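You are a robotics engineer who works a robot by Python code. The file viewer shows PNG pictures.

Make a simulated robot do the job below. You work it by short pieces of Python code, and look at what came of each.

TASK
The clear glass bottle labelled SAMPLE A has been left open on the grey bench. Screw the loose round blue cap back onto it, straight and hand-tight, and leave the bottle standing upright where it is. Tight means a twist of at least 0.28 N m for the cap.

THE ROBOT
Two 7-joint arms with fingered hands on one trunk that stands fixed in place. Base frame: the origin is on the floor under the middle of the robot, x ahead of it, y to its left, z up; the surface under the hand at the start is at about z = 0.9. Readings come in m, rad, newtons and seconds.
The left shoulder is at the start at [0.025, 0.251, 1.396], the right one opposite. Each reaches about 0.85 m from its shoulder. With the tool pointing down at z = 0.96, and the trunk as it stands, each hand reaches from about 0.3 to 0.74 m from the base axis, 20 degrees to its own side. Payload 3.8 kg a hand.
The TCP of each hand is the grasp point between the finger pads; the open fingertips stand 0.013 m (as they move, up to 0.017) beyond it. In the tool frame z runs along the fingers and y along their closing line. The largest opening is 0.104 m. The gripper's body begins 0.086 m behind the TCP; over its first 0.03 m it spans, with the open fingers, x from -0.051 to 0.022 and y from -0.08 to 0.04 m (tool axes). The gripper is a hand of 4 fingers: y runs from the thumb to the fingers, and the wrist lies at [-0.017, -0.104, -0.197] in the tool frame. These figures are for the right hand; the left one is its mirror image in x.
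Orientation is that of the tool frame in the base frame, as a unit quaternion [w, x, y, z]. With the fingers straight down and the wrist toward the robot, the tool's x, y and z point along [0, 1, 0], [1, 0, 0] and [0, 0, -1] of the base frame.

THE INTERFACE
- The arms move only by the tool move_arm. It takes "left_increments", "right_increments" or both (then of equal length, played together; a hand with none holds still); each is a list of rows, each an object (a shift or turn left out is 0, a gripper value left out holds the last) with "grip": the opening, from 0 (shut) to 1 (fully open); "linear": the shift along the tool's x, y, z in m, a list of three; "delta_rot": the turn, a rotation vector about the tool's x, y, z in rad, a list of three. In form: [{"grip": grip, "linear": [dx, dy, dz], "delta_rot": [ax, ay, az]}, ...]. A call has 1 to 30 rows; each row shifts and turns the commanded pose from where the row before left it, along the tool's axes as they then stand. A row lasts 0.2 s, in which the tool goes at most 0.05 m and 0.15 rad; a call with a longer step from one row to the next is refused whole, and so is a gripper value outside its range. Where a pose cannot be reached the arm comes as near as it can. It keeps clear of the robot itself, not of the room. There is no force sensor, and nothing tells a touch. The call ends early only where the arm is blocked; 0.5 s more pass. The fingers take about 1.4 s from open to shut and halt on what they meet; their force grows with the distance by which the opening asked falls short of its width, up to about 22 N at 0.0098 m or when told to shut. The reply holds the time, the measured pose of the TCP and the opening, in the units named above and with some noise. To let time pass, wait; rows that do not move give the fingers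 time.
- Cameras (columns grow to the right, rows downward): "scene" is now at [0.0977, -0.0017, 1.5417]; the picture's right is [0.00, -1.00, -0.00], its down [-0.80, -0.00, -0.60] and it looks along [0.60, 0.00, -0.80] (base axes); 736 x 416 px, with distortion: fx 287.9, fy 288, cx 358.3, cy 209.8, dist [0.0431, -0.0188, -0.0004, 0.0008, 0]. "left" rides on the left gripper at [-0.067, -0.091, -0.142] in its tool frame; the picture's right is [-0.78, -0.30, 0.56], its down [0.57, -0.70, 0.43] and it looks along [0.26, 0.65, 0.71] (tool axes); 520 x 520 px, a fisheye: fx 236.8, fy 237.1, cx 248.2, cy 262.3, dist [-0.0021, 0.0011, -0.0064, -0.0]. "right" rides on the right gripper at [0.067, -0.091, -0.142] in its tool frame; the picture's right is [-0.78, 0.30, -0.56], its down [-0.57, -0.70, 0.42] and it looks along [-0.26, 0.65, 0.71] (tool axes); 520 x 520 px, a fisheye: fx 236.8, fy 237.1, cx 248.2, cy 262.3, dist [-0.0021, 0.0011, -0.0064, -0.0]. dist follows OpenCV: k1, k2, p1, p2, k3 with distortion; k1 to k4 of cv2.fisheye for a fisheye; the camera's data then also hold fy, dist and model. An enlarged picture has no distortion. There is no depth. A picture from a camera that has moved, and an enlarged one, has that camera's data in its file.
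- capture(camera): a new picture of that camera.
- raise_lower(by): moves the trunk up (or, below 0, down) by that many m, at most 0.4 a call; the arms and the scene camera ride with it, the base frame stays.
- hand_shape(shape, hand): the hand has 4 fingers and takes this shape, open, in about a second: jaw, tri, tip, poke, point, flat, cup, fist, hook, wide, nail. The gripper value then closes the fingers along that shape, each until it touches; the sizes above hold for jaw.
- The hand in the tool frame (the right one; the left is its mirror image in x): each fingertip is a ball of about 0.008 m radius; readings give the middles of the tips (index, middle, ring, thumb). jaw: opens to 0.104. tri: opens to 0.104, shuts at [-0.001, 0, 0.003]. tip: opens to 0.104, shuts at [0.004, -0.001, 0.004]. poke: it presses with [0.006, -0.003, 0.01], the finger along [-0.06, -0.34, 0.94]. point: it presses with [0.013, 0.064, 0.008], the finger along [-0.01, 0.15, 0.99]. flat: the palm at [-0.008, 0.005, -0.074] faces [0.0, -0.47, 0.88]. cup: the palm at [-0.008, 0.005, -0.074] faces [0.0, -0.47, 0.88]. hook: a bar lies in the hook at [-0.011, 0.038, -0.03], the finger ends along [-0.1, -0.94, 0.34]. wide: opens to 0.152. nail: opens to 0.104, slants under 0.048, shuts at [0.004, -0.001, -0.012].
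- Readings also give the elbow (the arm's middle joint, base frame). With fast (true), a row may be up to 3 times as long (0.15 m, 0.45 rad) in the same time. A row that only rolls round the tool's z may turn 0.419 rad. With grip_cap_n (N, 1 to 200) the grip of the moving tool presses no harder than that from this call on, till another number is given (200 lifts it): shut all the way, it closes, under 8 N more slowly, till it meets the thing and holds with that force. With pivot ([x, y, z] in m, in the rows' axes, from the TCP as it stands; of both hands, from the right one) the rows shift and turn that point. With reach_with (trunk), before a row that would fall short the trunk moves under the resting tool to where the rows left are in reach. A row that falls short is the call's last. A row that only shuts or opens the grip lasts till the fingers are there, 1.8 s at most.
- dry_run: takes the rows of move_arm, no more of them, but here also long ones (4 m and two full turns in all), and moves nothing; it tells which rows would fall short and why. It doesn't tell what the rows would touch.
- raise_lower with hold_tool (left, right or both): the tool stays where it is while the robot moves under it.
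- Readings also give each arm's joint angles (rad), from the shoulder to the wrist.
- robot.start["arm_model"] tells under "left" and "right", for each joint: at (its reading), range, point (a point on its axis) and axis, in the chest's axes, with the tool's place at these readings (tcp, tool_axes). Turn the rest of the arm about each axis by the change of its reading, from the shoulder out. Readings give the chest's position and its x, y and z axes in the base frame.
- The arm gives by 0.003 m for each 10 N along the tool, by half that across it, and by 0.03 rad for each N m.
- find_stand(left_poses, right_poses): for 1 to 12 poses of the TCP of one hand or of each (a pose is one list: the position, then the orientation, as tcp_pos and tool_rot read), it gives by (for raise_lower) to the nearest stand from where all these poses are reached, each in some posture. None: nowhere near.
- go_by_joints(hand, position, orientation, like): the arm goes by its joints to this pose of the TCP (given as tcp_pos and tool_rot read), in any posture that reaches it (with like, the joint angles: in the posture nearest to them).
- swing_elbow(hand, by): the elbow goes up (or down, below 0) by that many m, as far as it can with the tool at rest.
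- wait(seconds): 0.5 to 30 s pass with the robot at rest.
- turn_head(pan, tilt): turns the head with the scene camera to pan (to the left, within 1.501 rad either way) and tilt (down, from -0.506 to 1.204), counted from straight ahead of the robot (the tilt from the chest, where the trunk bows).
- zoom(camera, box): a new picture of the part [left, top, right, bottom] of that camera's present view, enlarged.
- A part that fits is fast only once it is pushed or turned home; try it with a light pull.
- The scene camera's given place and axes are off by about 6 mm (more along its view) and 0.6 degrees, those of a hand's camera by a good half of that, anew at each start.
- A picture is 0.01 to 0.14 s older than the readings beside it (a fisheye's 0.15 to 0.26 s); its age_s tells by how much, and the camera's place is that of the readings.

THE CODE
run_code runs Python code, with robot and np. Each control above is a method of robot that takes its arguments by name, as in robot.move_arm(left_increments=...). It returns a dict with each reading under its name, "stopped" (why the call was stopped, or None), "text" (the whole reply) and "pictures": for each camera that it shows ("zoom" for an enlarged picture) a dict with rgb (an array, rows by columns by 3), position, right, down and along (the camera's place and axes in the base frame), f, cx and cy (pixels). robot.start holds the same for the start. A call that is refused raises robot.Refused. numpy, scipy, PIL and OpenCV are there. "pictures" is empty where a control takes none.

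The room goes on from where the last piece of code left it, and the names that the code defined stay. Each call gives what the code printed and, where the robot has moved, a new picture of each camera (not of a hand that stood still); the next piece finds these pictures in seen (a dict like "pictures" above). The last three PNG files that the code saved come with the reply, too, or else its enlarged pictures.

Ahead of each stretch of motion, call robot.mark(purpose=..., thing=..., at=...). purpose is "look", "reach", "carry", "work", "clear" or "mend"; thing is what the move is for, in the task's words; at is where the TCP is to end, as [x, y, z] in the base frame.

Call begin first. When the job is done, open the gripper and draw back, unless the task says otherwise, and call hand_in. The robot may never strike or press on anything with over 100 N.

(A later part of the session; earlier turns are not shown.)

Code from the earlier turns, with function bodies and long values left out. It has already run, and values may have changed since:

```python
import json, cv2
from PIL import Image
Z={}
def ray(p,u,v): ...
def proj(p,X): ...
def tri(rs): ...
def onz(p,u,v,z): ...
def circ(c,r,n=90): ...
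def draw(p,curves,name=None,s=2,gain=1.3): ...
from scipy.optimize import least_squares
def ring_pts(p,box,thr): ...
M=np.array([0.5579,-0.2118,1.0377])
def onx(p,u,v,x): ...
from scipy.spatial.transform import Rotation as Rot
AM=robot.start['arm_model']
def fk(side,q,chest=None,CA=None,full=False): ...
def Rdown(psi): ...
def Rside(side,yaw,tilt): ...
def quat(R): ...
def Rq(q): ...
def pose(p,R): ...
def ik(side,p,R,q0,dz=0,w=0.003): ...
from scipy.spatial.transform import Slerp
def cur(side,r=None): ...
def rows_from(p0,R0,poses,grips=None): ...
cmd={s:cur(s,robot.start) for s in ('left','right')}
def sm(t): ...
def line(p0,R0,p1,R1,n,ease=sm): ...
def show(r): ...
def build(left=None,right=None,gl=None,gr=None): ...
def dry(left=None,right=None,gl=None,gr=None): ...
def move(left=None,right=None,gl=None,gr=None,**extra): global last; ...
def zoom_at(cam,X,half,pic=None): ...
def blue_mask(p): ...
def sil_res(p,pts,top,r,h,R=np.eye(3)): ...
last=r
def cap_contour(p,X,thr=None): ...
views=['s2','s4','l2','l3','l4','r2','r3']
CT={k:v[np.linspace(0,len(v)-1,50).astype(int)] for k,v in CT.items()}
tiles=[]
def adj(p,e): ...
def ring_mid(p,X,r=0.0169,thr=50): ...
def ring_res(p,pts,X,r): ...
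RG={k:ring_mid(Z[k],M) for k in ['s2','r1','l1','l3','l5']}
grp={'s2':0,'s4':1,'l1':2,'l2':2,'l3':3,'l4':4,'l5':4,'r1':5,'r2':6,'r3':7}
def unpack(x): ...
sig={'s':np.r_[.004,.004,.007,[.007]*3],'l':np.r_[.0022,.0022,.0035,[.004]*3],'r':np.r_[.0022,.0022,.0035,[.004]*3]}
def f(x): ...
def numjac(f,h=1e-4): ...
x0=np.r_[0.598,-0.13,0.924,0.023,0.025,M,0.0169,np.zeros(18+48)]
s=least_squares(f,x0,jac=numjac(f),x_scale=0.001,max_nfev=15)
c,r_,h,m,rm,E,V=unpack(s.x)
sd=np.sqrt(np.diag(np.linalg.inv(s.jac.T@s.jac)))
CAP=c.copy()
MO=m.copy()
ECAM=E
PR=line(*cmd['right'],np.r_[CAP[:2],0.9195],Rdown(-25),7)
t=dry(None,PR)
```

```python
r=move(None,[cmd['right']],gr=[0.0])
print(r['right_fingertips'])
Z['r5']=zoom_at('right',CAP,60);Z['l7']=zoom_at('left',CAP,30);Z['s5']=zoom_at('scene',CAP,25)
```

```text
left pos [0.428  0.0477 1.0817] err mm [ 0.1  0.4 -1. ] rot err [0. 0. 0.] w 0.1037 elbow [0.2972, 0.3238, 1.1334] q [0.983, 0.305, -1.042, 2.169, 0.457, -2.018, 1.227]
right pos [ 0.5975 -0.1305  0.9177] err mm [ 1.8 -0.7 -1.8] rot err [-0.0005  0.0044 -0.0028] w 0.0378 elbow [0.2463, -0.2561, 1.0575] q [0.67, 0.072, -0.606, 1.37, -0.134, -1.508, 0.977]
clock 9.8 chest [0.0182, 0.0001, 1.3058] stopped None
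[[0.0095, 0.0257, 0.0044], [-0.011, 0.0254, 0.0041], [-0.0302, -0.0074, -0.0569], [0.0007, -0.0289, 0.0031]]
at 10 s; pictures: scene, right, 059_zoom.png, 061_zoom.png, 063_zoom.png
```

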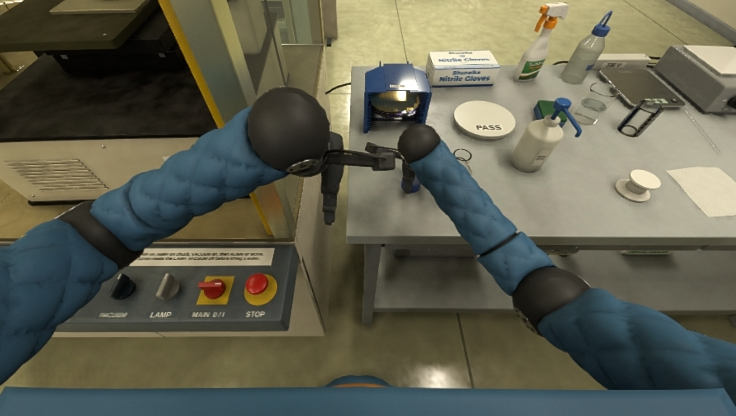

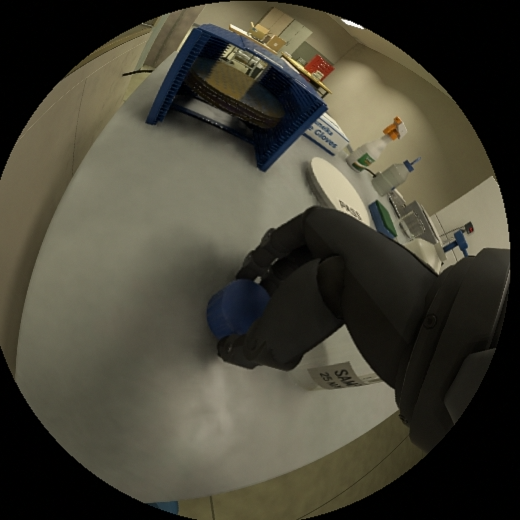

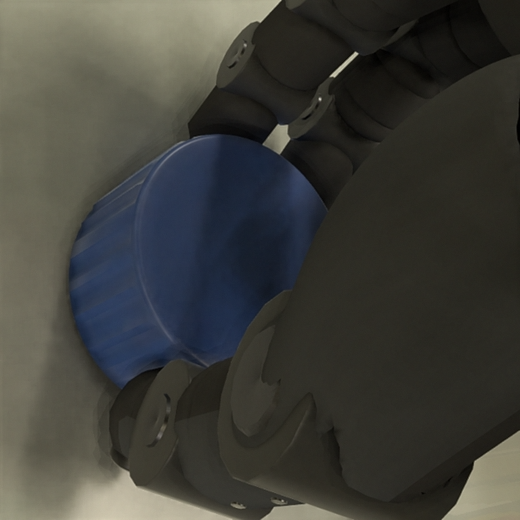

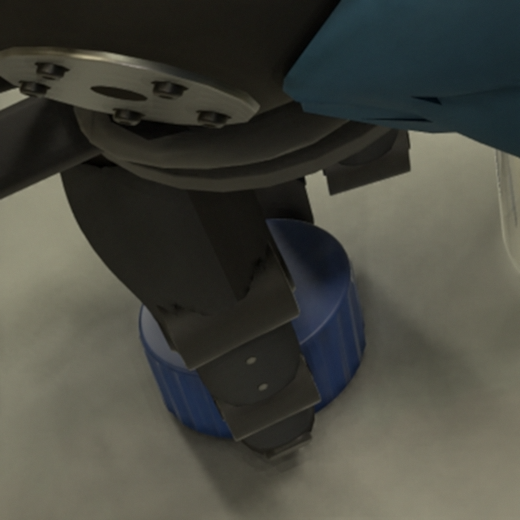

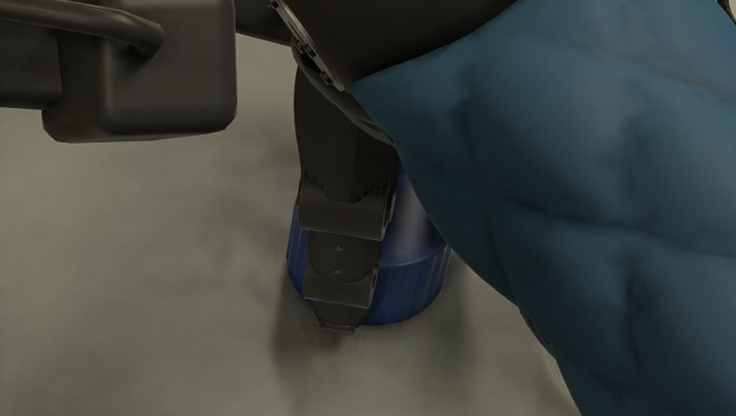

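```python
def ramp(i,a,b,e=sm): return e(min(1,max(0,(i-a)/(b-a))))
def trap(t,k=0.2):
    v=1/(1-k)
    if t<k: return v*t*t/(2*k)
    if t>1-k: return 1-v*(1-t)**2/(2*k)
    return v*(t-k/2)
off=np.array(last['right_tcp_pos'])-cmd['right'][0];print(off)
N=25;PSI0=100
p0=cmd['right'][0];tgt=np.r_[MO[:2]-[0.001,-0.0005],1.072]
PR=[]
for i in range(1,N+1):
    z=p0[2]+(1.082-p0[2])*ramp(i,0,7)+(tgt[2]-1.082)*ramp(i,16,N)
    xy=p0[:2]+(tgt[:2]-p0[:2])*ramp(i,5,17)
    PR.append((np.r_[xy,z],Rdown(-25+(PSI0+25)*ramp(i,4,N,trap))))
RL=Rside('left',-75,20);dL=np.array([np.cos(np.radians(-75)),np.sin(np.radians(-75)),0])
P3=np.r_[MO[:2],0.958]+0.002*dL;P0=cmd['left'][0];P2=P3-0.14*RL[:,2];P1=P0+[0.01,-0.05,-0.03]
sl=Slerp([0,1],Rot.from_matrix([cmd['left'][1],RL]))
PL=[]
for i in range(1,N+1):
    t=ramp(i,7,N)
    PL.append(((1-t)**3*P0+3*t*(1-t)**2*P1+3*t*t*(1-t)*P2+t**3*P3,sl(ramp(i,7,21,lambda t:trap(t,0.3))).as_matrix()))
dry(PL,PR)
CH=np.array(last['chest position']);CA=np.array(last['chest axes']).T
def ik2(side,p,R,q0,w=0.003):
    rg=np.array(AM[side]['range']);q0=np.clip(q0,rg[:,0]+0.002,rg[:,1]-0.002)
    def f(q):
        a,b=fk(side,q,CH,CA)
        return np.r_[a-p,0.2*Rot.from_matrix(b@R.T).as_rotvec(),w*(q-q0)]
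    r=least_squares(f,q0,bounds=(rg[:,0],rg[:,1]));return r.x,np.linalg.norm(r.fun[:6])
def spheres(side,p,R,q):
    _,_,J=fk(side,q,CH,CA,full=True);mx=1 if side=='right' else -1
    out=[(J[3]+(J[5]-J[3])*t,0.06-0.02*t) for t in np.linspace(0,1,8)]+[(J[6],0.045)]
    g=0.06 if side=='left' else 0.03
    for v,r in [([0.067,-0.091,-0.142],0.028),([0.03,-0.08,-0.14],0.02),([-0.013,-0.05,-0.125],0.04),([-0.013,0,-0.09],0.04),([-0.013,0.035,-0.065],0.035),([0,-0.05,-0.06],0.02),([0,-g,0],0.011),([0.012,g,0],0.011),([-0.035,g,0] if side=='left' else [-0.03,0,-0.045],0.011)]:
        out.append((p+R@(np.array(v)*[mx,1,1]),r))
    return out,J
ql=np.array(last['left_joint angles']);qr=np.array(last['right_joint angles'])
for i in range(N):
    ql,el=ik2('left',*PL[i],ql);qr,er=ik2('right',*PR[i],qr)
    sl_,Jl=spheres('left',*PL[i],ql);sr_,Jr=spheres('right',*PR[i],qr)
    d=min(np.linalg.norm(a-b)-ra-rb for a,ra in sl_ for b,rb in sr_)
    post=min(np.hypot(max(0,0.43-a[0]),max(0,0.13-a[1]))-ra for a,ra in sl_)
    stop=min(np.linalg.norm(a-[0.322,0.19,0.92])-ra-0.025 for a,ra in sl_)
    loc=RL.T@(PL[i][0]-P3)
    print(i+1,'arms %.3f post %.3f stop %.3f'%(d,post,stop),'elbL',np.round(Jl[3],3),'loc',np.round(loc,3),'R',np.round(PR[i][0],3),'%.4f %.4f'%(el,er))
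```

```text
[ 0.0018 -0.0007 -0.0018]
left_increments 25 max step 0.030410915223250384 0.1271385221549677
right_increments 25 max step 0.036159651767901035 0.12986080744005465
every row is in reach
left fingertips at the last pose, as now bent (base frame): [[0.62, -0.206, 0.968], [0.619, -0.199, 0.946], [0.616, -0.188, 0.925], [0.503, -0.231, 0.957]]
right fingertips at the last pose, as now bent (base frame): [[0.547, -0.188, 1.067], [0.566, -0.186, 1.067], [0.591, -0.214, 1.128], [0.565, -0.241, 1.068]]
1 arms 0.047 post 0.030 stop 0.168 elbL [0.299 0.324 1.134] loc [-0.019 -0.06  -0.313] R [ 0.596 -0.13   0.928] 0.0000 0.0000
2 arms 0.047 post 0.030 stop 0.168 elbL [0.299 0.324 1.134] loc [-0.019 -0.06  -0.313] R [ 0.596 -0.13   0.95 ] 0.0000 0.0000
3 arms 0.056 post 0.030 stop 0.169 elbL [0.3   0.324 1.134] loc [-0.019 -0.06  -0.313] R [ 0.596 -0.13   0.983] 0.0000 0.0000
4 arms 0.058 post 0.030 stop 0.169 elbL [0.3   0.324 1.134] loc [-0.019 -0.06  -0.313] R [ 0.596 -0.13   1.019] 0.0000 0.0000
5 arms 0.065 post 0.030 stop 0.169 elbL [0.3   0.324 1.134] loc [-0.019 -0.06  -0.313] R [ 0.596 -0.13   1.051] 0.0000 0.0000
6 arms 0.075 post 0.030 stop 0.169 elbL [0.3   0.324 1.134] loc [-0.019 -0.06  -0.313] R [ 0.595 -0.131  1.074] 0.0000 0.0000
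7 arms 0.081 post 0.030 stop 0.169 elbL [0.3   0.324 1.134] loc [-0.019 -0.06  -0.313] R [ 0.593 -0.135  1.082] 0.0000 0.0000
8 arms 0.088 post 0.030 stop 0.168 elbL [0.298 0.325 1.132] loc [-0.019 -0.06  -0.311] R [ 0.59  -0.142  1.082] 0.0000 0.0000
9 arms 0.098 post 0.029 stop 0.166 elbL [0.294 0.329 1.127] loc [-0.018 -0.06  -0.307] R [ 0.586 -0.15   1.082] 0.0000 0.0000
10 arms 0.114 post 0.028 stop 0.163 elbL [0.286 0.333 1.118] loc [-0.017 -0.06  -0.3  ] R [ 0.582 -0.16   1.082] 0.0000 0.0000
11 arms 0.120 post 0.028 stop 0.158 elbL [0.274 0.34  1.106] loc [-0.015 -0.058 -0.29 ] R [ 0.577 -0.171  1.082] 0.0000 0.0000
12 arms 0.132 post 0.029 stop 0.151 elbL [0.259 0.346 1.092] loc [-0.013 -0.056 -0.276] R [ 0.572 -0.182  1.082] 0.0000 0.0000
13 arms 0.147 post 0.034 stop 0.144 elbL [0.244 0.348 1.078] loc [-0.011 -0.052 -0.259] R [ 0.568 -0.192  1.082] 0.0000 0.0000
14 arms 0.150 post 0.035 stop 0.131 elbL [0.229 0.345 1.064] loc [-0.009 -0.046 -0.238] R [ 0.564 -0.2    1.082] 0.0000 0.0000
15 arms 0.134 post 0.035 stop 0.115 elbL [0.215 0.337 1.05 ] loc [-0.007 -0.039 -0.214] R [ 0.561 -0.207  1.082] 0.0000 0.0000
16 arms 0.116 post 0.040 stop 0.097 elbL [0.202 0.323 1.038] loc [-0.005 -0.031 -0.187] R [ 0.559 -0.211  1.082] 0.0000 0.0000
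17 arms 0.100 post 0.051 stop 0.077 elbL [0.191 0.302 1.026] loc [-0.004 -0.023 -0.158] R [ 0.558 -0.212  1.082] 0.0000 0.0000
18 arms 0.086 post 0.057 stop 0.062 elbL [0.183 0.276 1.019] loc [-0.002 -0.016 -0.129] R [ 0.558 -0.212  1.081] 0.0000 0.0000
19 arms 0.080 post 0.064 stop 0.055 elbL [0.179 0.247 1.016] loc [-0.001 -0.01  -0.1  ] R [ 0.558 -0.212  1.08 ] 0.0000 0.0000
20 arms 0.080 post 0.074 stop 0.057 elbL [0.179 0.219 1.018] loc [-0.001 -0.005 -0.072] R [ 0.558 -0.212  1.078] 0.0000 0.0000
21 arms 0.078 post 0.082 stop 0.063 elbL [0.182 0.194 1.023] loc [-0.    -0.002 -0.048] R [ 0.558 -0.212  1.076] 0.0000 0.0000
22 arms 0.069 post 0.091 stop 0.071 elbL [0.186 0.174 1.031] loc [-0.    -0.001 -0.028] R [ 0.558 -0.212  1.074] 0.0000 0.0000
23 arms 0.063 post 0.098 stop 0.081 elbL [0.189 0.157 1.037] loc [-0.    -0.    -0.013] R [ 0.558 -0.212  1.073] 0.0000 0.0000
24 arms 0.061 post 0.103 stop 0.088 elbL [0.19  0.146 1.042] loc [-0.    -0.    -0.003] R [ 0.558 -0.212  1.072] 0.0000 0.0000
25 arms 0.060 post 0.104 stop 0.090 elbL [0.191 0.143 1.044] loc [0. 0. 0.] R [ 0.558 -0.212  1.072] 0.0000 0.0000
at 10 s; pictures: scene
```

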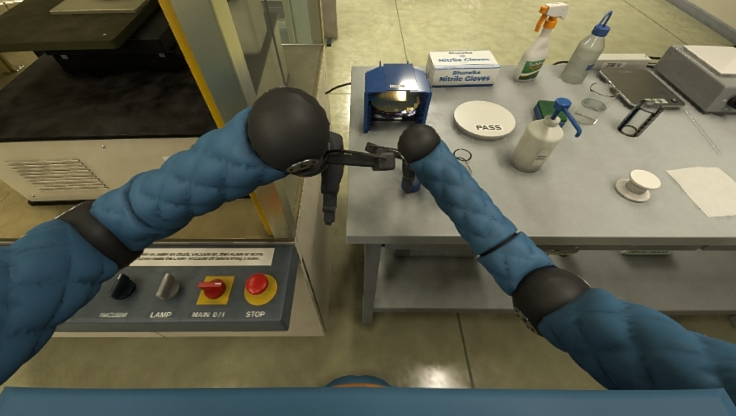

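```python
robot.mark(purpose='carry',thing='round blue cap',at=[float(v) for v in tgt])
r=move(PL,PR)
print(r['text'])
```

```text
left pos [ 0.5615 -0.2151  0.9574] err mm [ 1.5 -0.5 -0.6] rot err [-0.0012  0.0047 -0.0004] w 0.1037 elbow [0.2143, 0.1676, 1.0494] q [0.593, -0.185, -0.935, 1.052, -0.457, -0.353, 2.196]
right pos [ 0.5598 -0.2135  1.0715] err mm [ 1.3 -1.3 -0.5] rot err [-0.0042  0.0016 -0.0043] w 0.0357 elbow [0.3115, -0.3683, 1.1842] q [1.114, 0.428, -0.581, 1.096, 1.424, -1.801, -1.264]
clock 16.1 chest [0.0177, -0.0021, 1.3053] stopped None
clock: 16.1
left_tcp_pos: [0.5615, -0.2151, 0.9574]
left_tool_rot: [0.454, 0.498, 0.651, -0.351]
left_grip_width: 0.1037
left_shape: jaw
left_fingertips: [[-0.0113, 0.0591, 0.0028], [0.0113, 0.0606, 0.0043], [0.0352, 0.0601, 0.0005], [-0.0001, -0.0598, 0.0009]]
left_joint angles: [0.593, -0.185, -0.935, 1.052, -0.457, -0.353, 2.196]
left_elbow: [0.2143, 0.1676, 1.0494]
right_tcp_pos: [0.5598, -0.2135, 1.0715]
right_tool_rot: [-0.001, -0.085, 0.996, -0.002]
right_grip_width: 0.0357
right_shape: tri
right_fingertips: [[0.0095, 0.0257, 0.0044], [-0.011, 0.0254, 0.0041], [-0.0299, -0.0047, -0.0637], [0.0007, -0.0289, 0.0031]]
right_joint angles: [1.114, 0.428, -0.581, 1.096, 1.424, -1.801, -1.264]
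right_elbow: [0.3115, -0.3683, 1.1842]
left joints allow a turn about the tool's z of: [0.0, -0.873]
right joints allow a turn about the tool's z of: [2.443, -0.698]
trunk travel left (down, up): [-0.456, 0.3]
chest position: [0.0177, -0.0021, 1.3053]
chest axes: [[0.9992, 0.0, -0.0409], [0.0, 1.0, 0.0011], [0.0409, -0.0011, 0.9992]]
head pan, tilt: [0.003, 0.929]
at 16 s; pictures: scene, right, left
```

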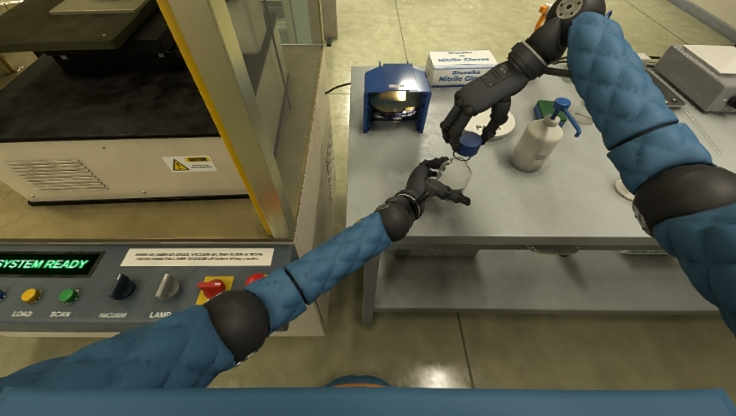

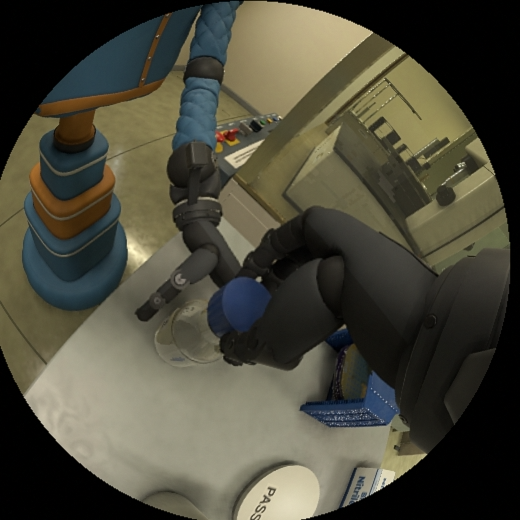

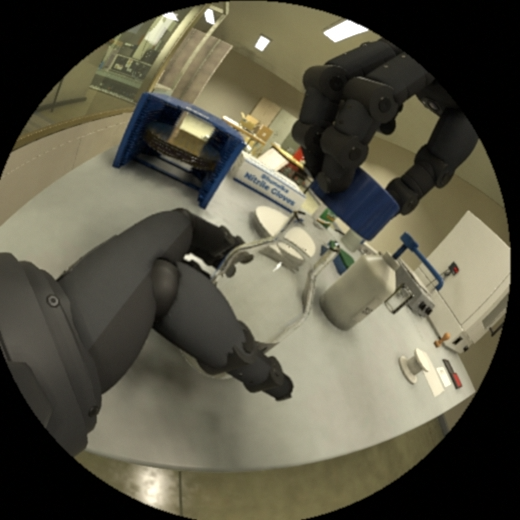

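```python
Xc=np.r_[MO[:2],1.04]
Z['s6']=zoom_at('scene',np.r_[MO[:2],1.01],42);Z['r6']=zoom_at('right',np.r_[MO[:2],1.035],70);Z['l8']=zoom_at('left',Xc,75)
pr,Rr=cur('right');capT=pr+Rr@np.array([-0.0004,-0.0007,-0.0076])
cv=[circ(MO,0.0181),circ(np.r_[MO[:2],0.901],0.0345),circ(np.r_[MO[:2],0.99],0.0345),circ(capT,0.0232),circ(capT-[0,0,0.0243],0.0232)]
for k,n in (('s6','a.png'),('r6','b.png'),('l8','c.png')): draw(adj(Z[k],ECAM[k[0]]),cv,n)
```

```text
at 16 s; pictures: a.png, b.png, c.png
```

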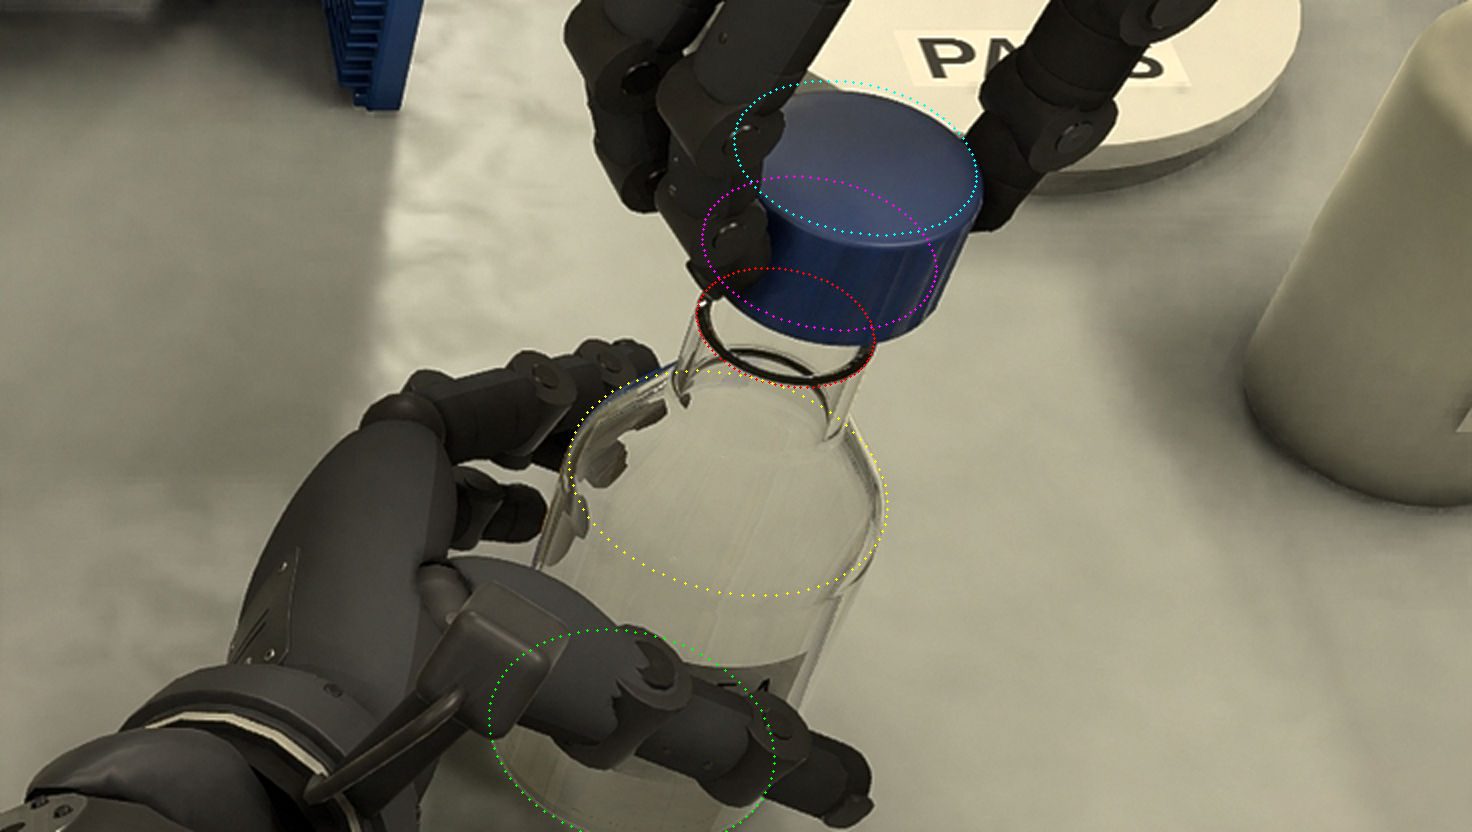

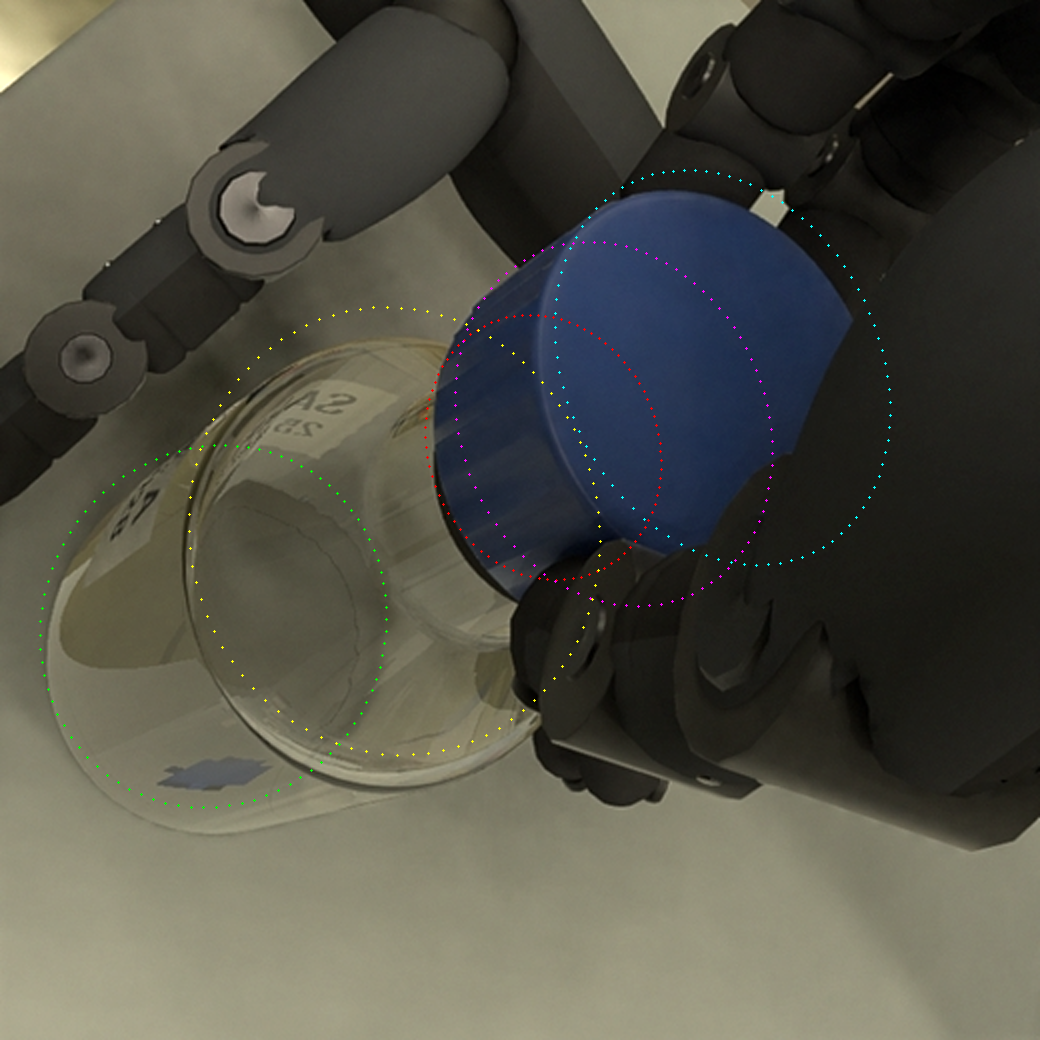

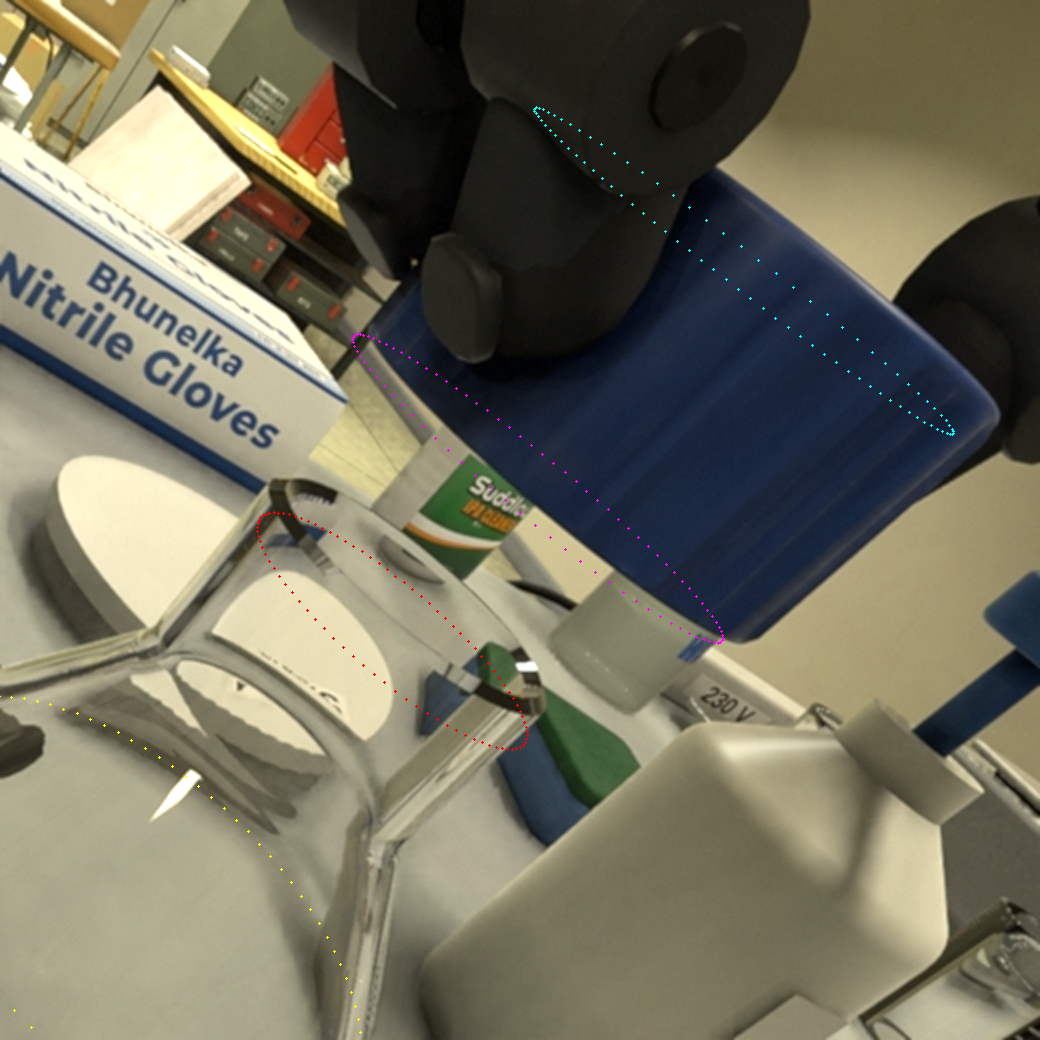

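```python
def raw_contour(p,X,thr=0.07,n=120,minsum=35):
    b=blue_mask(p);uv=proj(p,X)[0]
    m=((b>thr)&(p['rgb'].astype(float).sum(2)>minsum)).astype(np.uint8)
    m=cv2.morphologyEx(m,cv2.MORPH_OPEN,np.ones((3,3),np.uint8))
    cs,_=cv2.findContours(m,cv2.RETR_EXTERNAL,cv2.CHAIN_APPROX_NONE)
    c=max(cs,key=lambda c:cv2.pointPolygonTest(c,(float(uv[0]),float(uv[1])),True)+np.sqrt(cv2.contourArea(c))*0.3)
    hull=cv2.convexHull(c);c=c[:,0,:].astype(float);c=c[np.linspace(0,len(c)-1,n).astype(int)]
    d=np.array([cv2.pointPolygonTest(hull,(float(u),float(v)),True) for u,v in c])
    return c[d<1.5]
CH_={k:raw_contour(Z[k],capT-[0,0,0.012]) for k in ('s6','r6','l8')}
CH_['r4']=raw_contour(Z['r4'],CAP-[0,0,0.012])
h2=lambda L:(np.array(L,float)+0.5)/2-0.5
NECK={'l8':h2([(262,497),(215,555),(170,610),(272,481),(335,492),(420,545),(500,622),(540,677),(540,718),(480,773),(410,833)]),
      's6':h2([(690,334),(679,366),(866,366),(853,405)])}
BODY={'r6':h2([(47,650),(52,700),(75,752),(130,808),(210,834),(260,828),(350,806),(440,783),(380,339),(430,343),(300,366),(110,510),(70,570),(160,465)]),
      's6':h2([(555,510),(538,555),(850,607),(823,670),(884,510)])}
RG['s6']=ring_mid(Z['s6'],MO)
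RG['s6']=RG['s6'][(RG['s6'][:,1]>160)]
tiles=[]
for k in ('s6','r6','l8','r4'):
    im=cv2.resize(np.clip(Z[k]['rgb']*1.5,0,255).astype(np.uint8),None,fx=2,fy=2,interpolation=cv2.INTER_CUBIC)
    for D,col in ((CH_,(255,255,0)),(NECK,(255,0,0)),(BODY,(0,255,0)),(RG,(0,255,255))):
        for u,v in D.get(k,[]): cv2.circle(im,(int(2*u+1),int(2*v+1)),2,col,-1)
    tiles.append(im)
Image.fromarray(tiles[0]).save('a.png');Image.fromarray(np.hstack([tiles[1],tiles[3]])).save('b.png');Image.fromarray(tiles[2]).save('c.png')
```

```text
at 16 s; pictures: a.png, c.png
```

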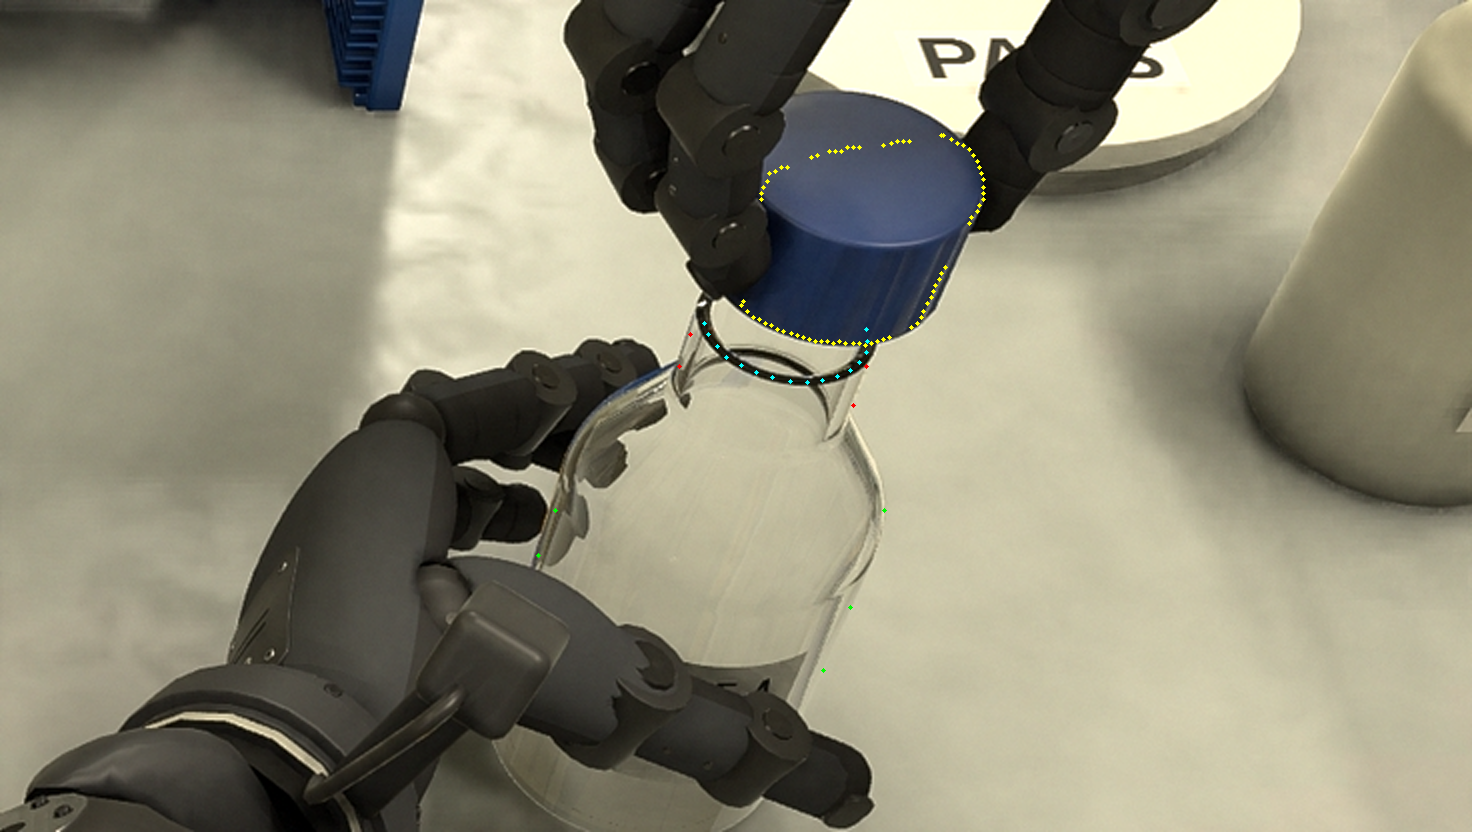

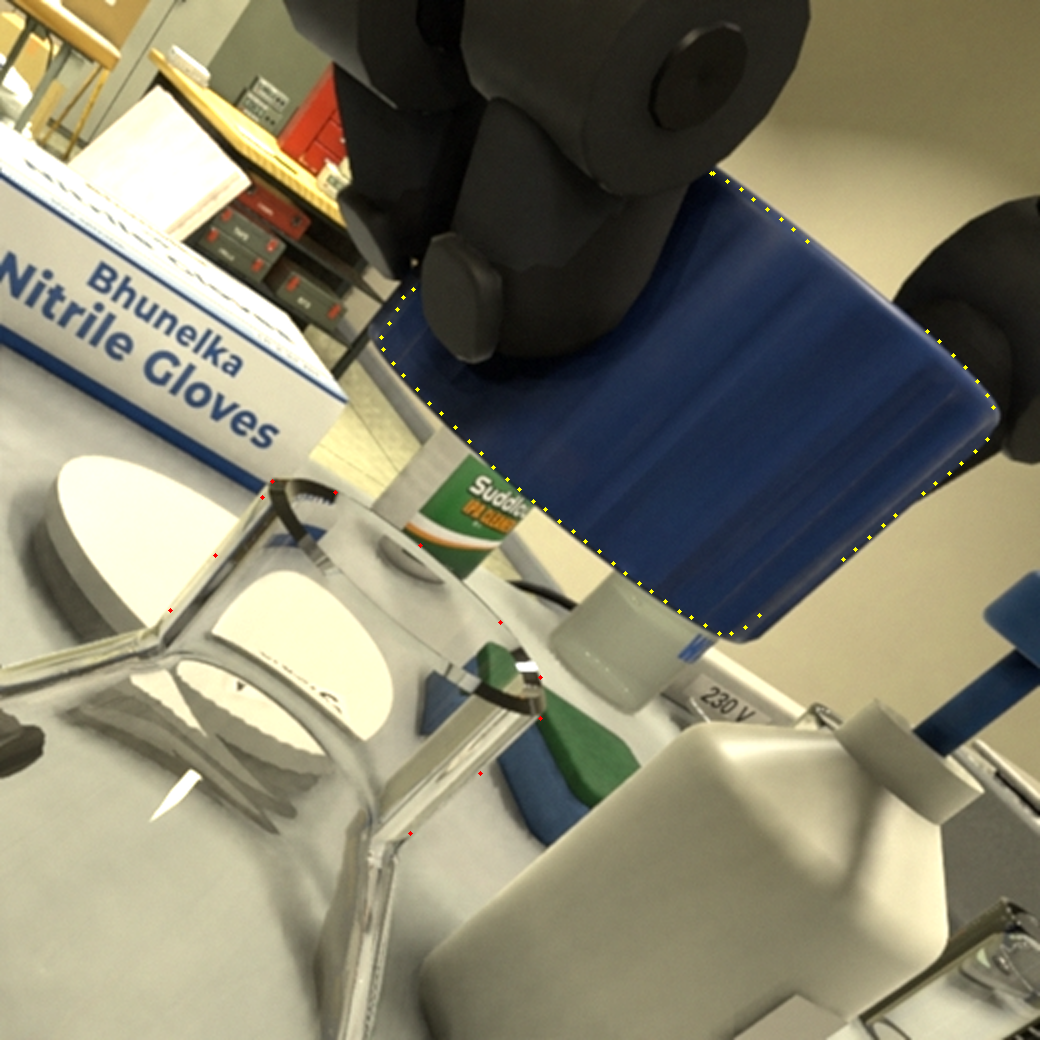

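```python
def cap_pts(p,X,n=120):
    b=blue_mask(p);uv=proj(p,X)[0];sm_=cv2.GaussianBlur(p['rgb'].astype(np.float32).sum(2),(0,0),1)
    m=((b>0.015)&((sm_>110)|(b>0.07))).astype(np.uint8)
    m=cv2.morphologyEx(m,cv2.MORPH_OPEN,np.ones((5,5),np.uint8))
    cs,_=cv2.findContours(m,cv2.RETR_EXTERNAL,cv2.CHAIN_APPROX_NONE)
    c=max(cs,key=lambda c:cv2.pointPolygonTest(c,(float(uv[0]),float(uv[1])),True)+np.sqrt(cv2.contourArea(c))*0.3)
    hull=cv2.convexHull(c);c=c[:,0,:].astype(float);c=c[np.linspace(0,len(c)-1,n).astype(int)]
    d=np.array([cv2.pointPolygonTest(hull,(float(u),float(v)),True) for u,v in c])
    return c[d<1.5]
CH_={k:cap_pts(Z[k],capT-[0,0,0.012]) for k in ('s6','r6','l8')}
CH_['s6']=np.r_[CH_['s6'][CH_['s6'][:,1]>70],h2([(800,94),(850,91),(900,103),(940,123)])]
CT['r4']=cap_pts(Z['r4'],CAP-[0,0,0.012])
RG['s6']=RG['s6'][RG['s6'][:,1]>174]
grp.update({'r4':8,'s6':9,'l8':10,'r6':11})
TP=cur('right')
def unpack(x):
    return dict(c=x[:3],r=x[3],h=x[4],m=x[5:8],rm=x[8],rn=x[9],rb=x[10],zs=x[11],ch=x[12:15],ct=x[15:17],E={c:x[17+6*i:23+6*i] for i,c in enumerate('slr')},V=x[35:].reshape(-1,6))
def rob(r,s): return np.sign(r)*np.sqrt(2*np.log1p(0.5*(r/s)**2))
def f(x):
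    u=unpack(x);out=[]
    P={k:adj(Z[k],u['E'][k[0]]+u['V'][grp[k]]) for k in grp}
    mm=lambda k,X:np.linalg.norm(P[k]['position']-X)/P[k]['f']*1000
    for k in CT: out.append(rob(sil_res(P[k],CT[k],u['c'],u['r'],u['h'])*mm(k,u['c']),0.4)*0.6)
    for k in RG: out.append(rob(ring_res(P[k],RG[k],u['m'],u['rm']),0.3)*0.7)
    ctop=TP[0]+TP[1]@u['ch'];Rc=Rot.from_rotvec(np.r_[u['ct'],0]).as_matrix()
    for k in CH_: out.append(rob(sil_res(P[k],CH_[k],ctop,u['r'],u['h'],Rc)*mm(k,ctop),0.4)*0.6)
    for k in NECK: out.append(rob(sil_res(P[k],NECK[k],u['m'],u['rn'],0.03)*mm(k,u['m']),0.4))
    for k in BODY: out.append(rob(sil_res(P[k],BODY[k],np.r_[u['m'][:2],u['zs']],u['rb'],u['zs']-(u['c'][2]-u['h'])-0.001)*mm(k,u['m']),0.6))
    out+=[u['E'][k]/sig[k] for k in 'slr']+[(u['V']/np.r_[[.0004]*3,[.002]*3]).ravel()]
    out.append((u['ch']-[-0.0004,-0.0007,-(u['c'][2]-0.9177)])/[0.0012,0.001,0.001]);out.append(u['ct']/0.03)
    return np.concatenate(out)
x0=np.r_[CAP,0.0235,0.0245,MO,0.017,0.0182,0.0345,0.99,-0.0004,-0.0007,-0.0076,0,0,ECAM['s'],ECAM['l'],ECAM['r'],np.zeros(12*6)]
import time;t0=time.time()
def fwdjac(f,h=5e-5):
    def J(x):
        f0=f(x);return np.stack([(f(x+d)-f0)/h for d in np.eye(len(x))*h],1)
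    return J
s=least_squares(f,x0,jac=fwdjac(f),x_scale=0.001,max_nfev=30)
U=unpack(s.x);sd=np.sqrt(np.diag(np.linalg.inv(s.jac.T@s.jac)))
for k in U: print(k,np.round(U[k],4) if k!='E' else U[k])
print(np.std(s.fun),sd[:17],time.time()-t0)
ctop=TP[0]+TP[1]@U['ch'];Rc=Rot.from_rotvec(np.r_[U['ct'],0]).as_matrix();print('cap top',ctop)
m=U['m'];cv=[circ(m,U['rn']),circ(np.r_[m[:2],U['c'][2]-U['h']],U['rb']),circ(np.r_[m[:2],U['zs']],U['rb']),circ([0,0,0],U['r'])@Rc.T+ctop,circ([0,0,-U['h']],U['r'])@Rc.T+ctop]
for k,n in (('s6','a.png'),('r6','b.png'),('l8','c.png')): draw(adj(Z[k],U['E'][k[0]]+U['V'][grp[k]]),cv,n)
```

```text
c [ 0.5997 -0.1299  0.925 ]
r 0.0235
h 0.0247
m [ 0.5614 -0.2114  1.0352]
rm 0.017
rn 0.018
rb 0.0344
zs 0.987
ch [ 0.0006  0.0005 -0.0062]
ct [-0.0054 -0.0264]
E {'s': array([ 0.001 ,  0.0142,  0.0091,  0.02  , -0.0004, -0.0082]), 'l': array([-0.0012,  0.001 ,  0.0049,  0.0095,  0.0029, -0.0012]), 'r': array([ 0.002 , -0.0002,  0.001 ,  0.0022, -0.0029,  0.002 ])}
V [[-0.      0.0001  0.0001 -0.0008  0.0002 -0.0012]
 [ 0.     -0.     -0.      0.0008  0.0003 -0.    ]
 [ 0.0002  0.     -0.0005  0.0014  0.0021  0.0015]
 [ 0.      0.0001  0.0001  0.0002  0.0004  0.0003]
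 [ 0.     -0.0002  0.0001  0.0017  0.0005 -0.0014]
 [ 0.0001  0.0001  0.     -0.0009  0.0009 -0.0005]
 [-0.0001 -0.0001 -0.      0.0005 -0.001   0.0005]
 [-0.0003  0.0002  0.     -0.0011 -0.002   0.0003]
 [ 0.0003 -0.0003 -0.0001  0.0014  0.0012 -0.0002]
 [ 0.      0.0001 -0.      0.0017 -0.0005  0.0006]
 [-0.0003  0.      0.0004 -0.0009 -0.0022 -0.0006]
 [ 0.0002 -0.      0.      0.0007  0.0002  0.0004]]
0.5086375613670797 [0.0005 0.0005 0.001  0.0001 0.0002 0.0005 0.0004 0.0008 0.0001 0.0002
 0.0003 0.0017 0.0004 0.0004 0.0008 0.0074 0.0093] 13.2299644947052
cap top [ 0.5591 -0.2131  1.0777]
at 16 s; pictures: a.png, b.png, c.png
```

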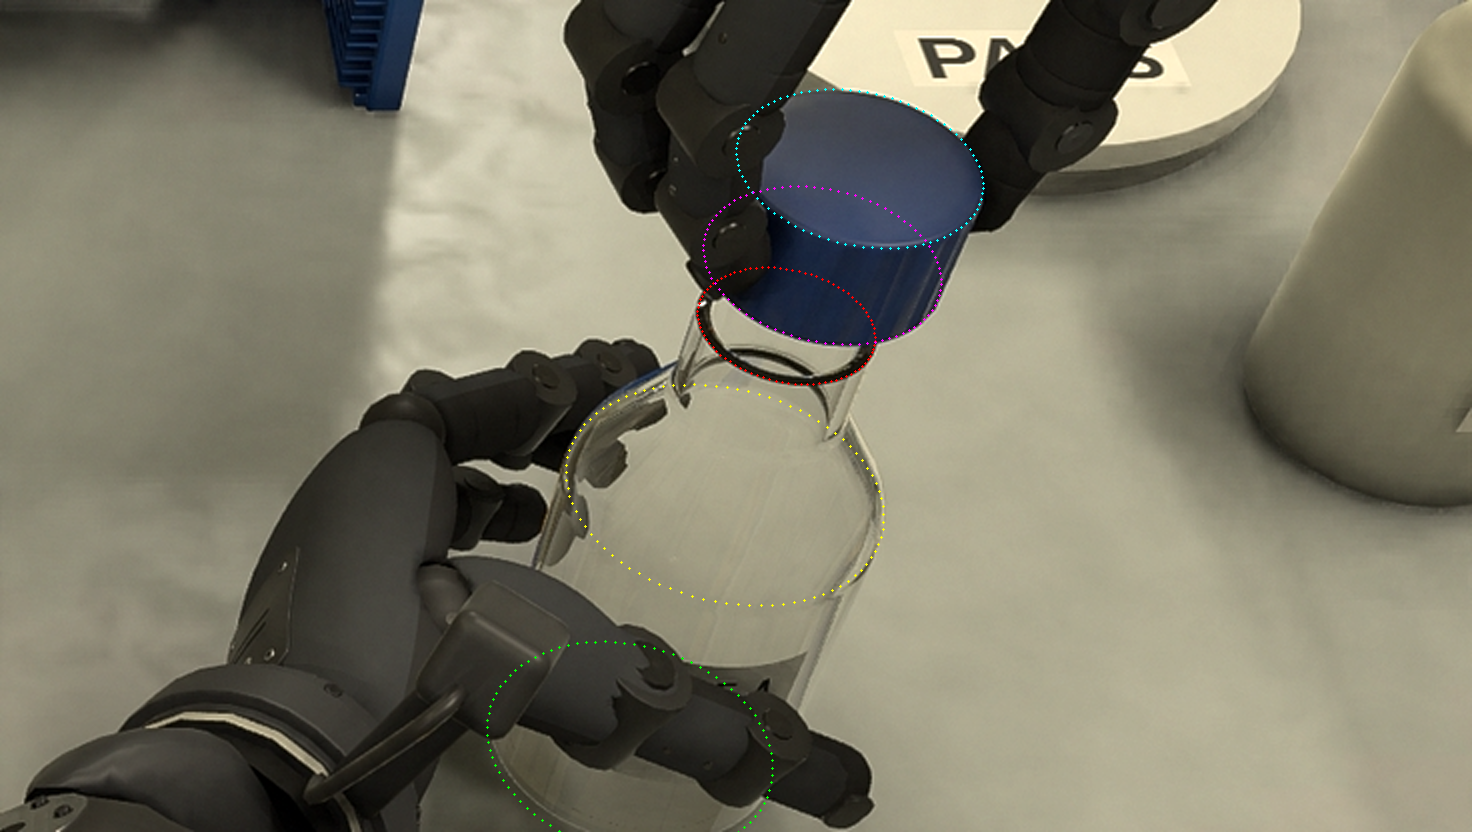

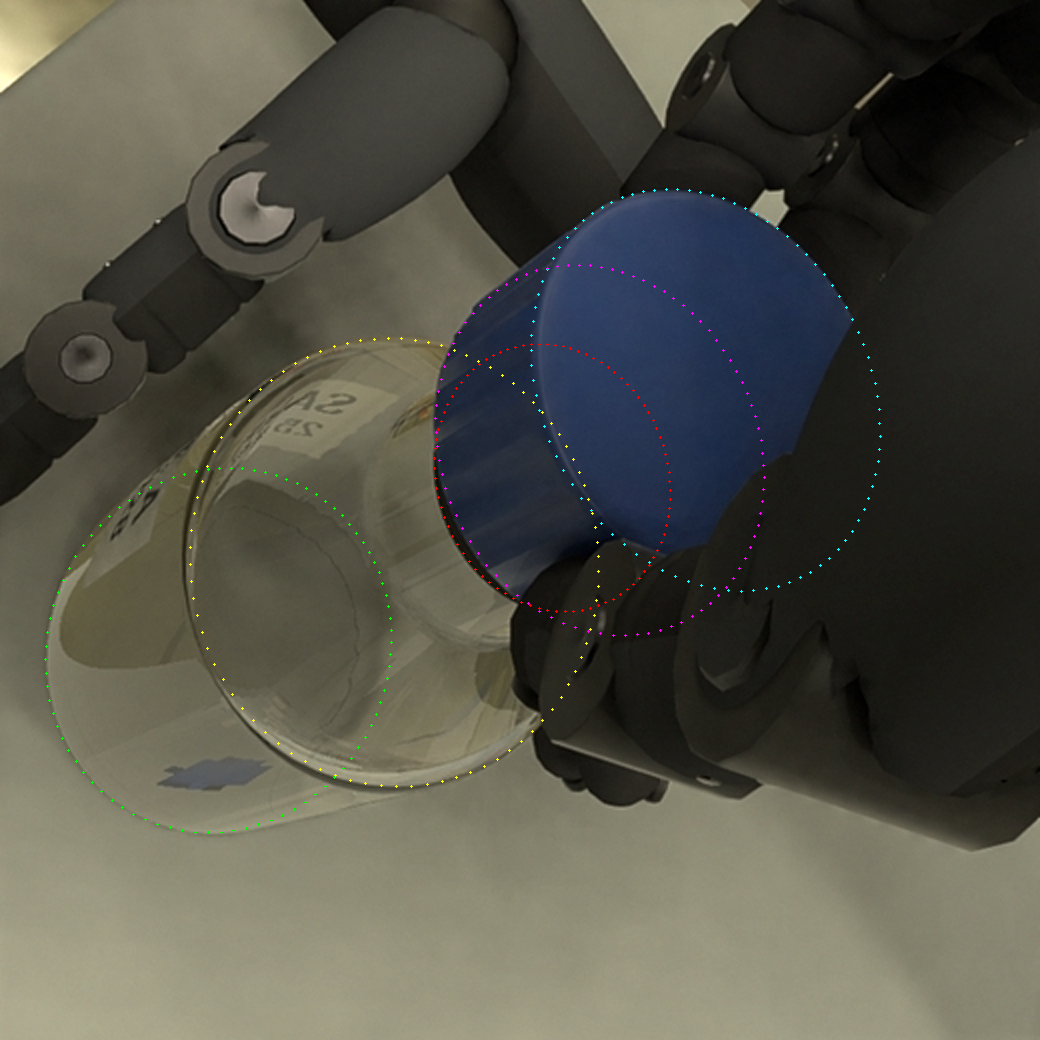

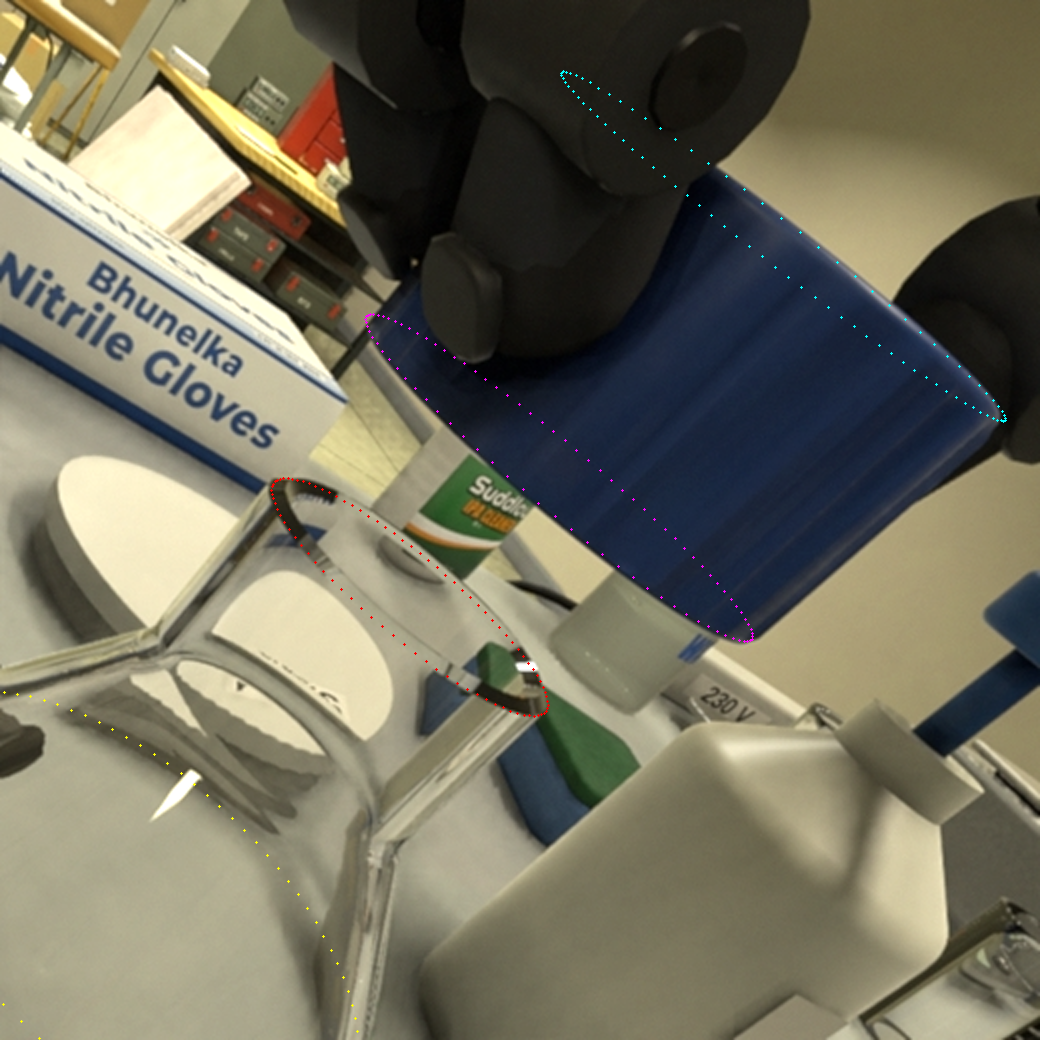

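```python
ECAM=U['E'];MO=U['m'].copy();U0=U
robot.mark(purpose='reach',thing='clear glass bottle labelled SAMPLE A',at=[0.5615,-0.2151,0.9574])
r=move([cmd['left']],None,gl=[0.0])
print(r['left_fingertips'],r['right_fingertips'])
Z['s7']=zoom_at('scene',np.r_[MO[:2],1.01],42);Z['r7']=zoom_at('right',np.r_[MO[:2],1.035],70);Z['l9']=zoom_at('left',Xc,75)
for k,k0,n in (('s7','s6','a.png'),('r7','r6','b.png'),('l9','l8','c.png')): draw(adj(Z[k],U['E'][k[0]]),cv,n)
```

```text
left pos [ 0.5615 -0.2155  0.9573] err mm [ 1.5 -0.9 -0.7] rot err [-0.0012  0.0047 -0.0004] w 0.0626 elbow [0.2143, 0.1676, 1.0494] q [0.593, -0.185, -0.935, 1.052, -0.459, -0.353, 2.194]
right pos [ 0.5598 -0.2135  1.0714] err mm [ 1.3 -1.3 -0.6] rot err [-0.0042  0.0016 -0.0043] w 0.0357 elbow [0.3115, -0.3683, 1.1842] q [1.114, 0.428, -0.581, 1.096, 1.424, -1.801, -1.264]
clock 18.4 chest [0.0178, -0.0023, 1.3053] stopped None
[[-0.0107, 0.0377, 0.0037], [0.0111, 0.0395, 0.0045], [0.0334, 0.0376, 0.0009], [0.0, -0.0396, 0.0029]] [[0.0095, 0.0257, 0.0044], [-0.011, 0.0254, 0.0041], [-0.0299, -0.0047, -0.0637], [0.0007, -0.0289, 0.0031]]
at 18 s; pictures: scene, left, a.png, b.png, c.png
```

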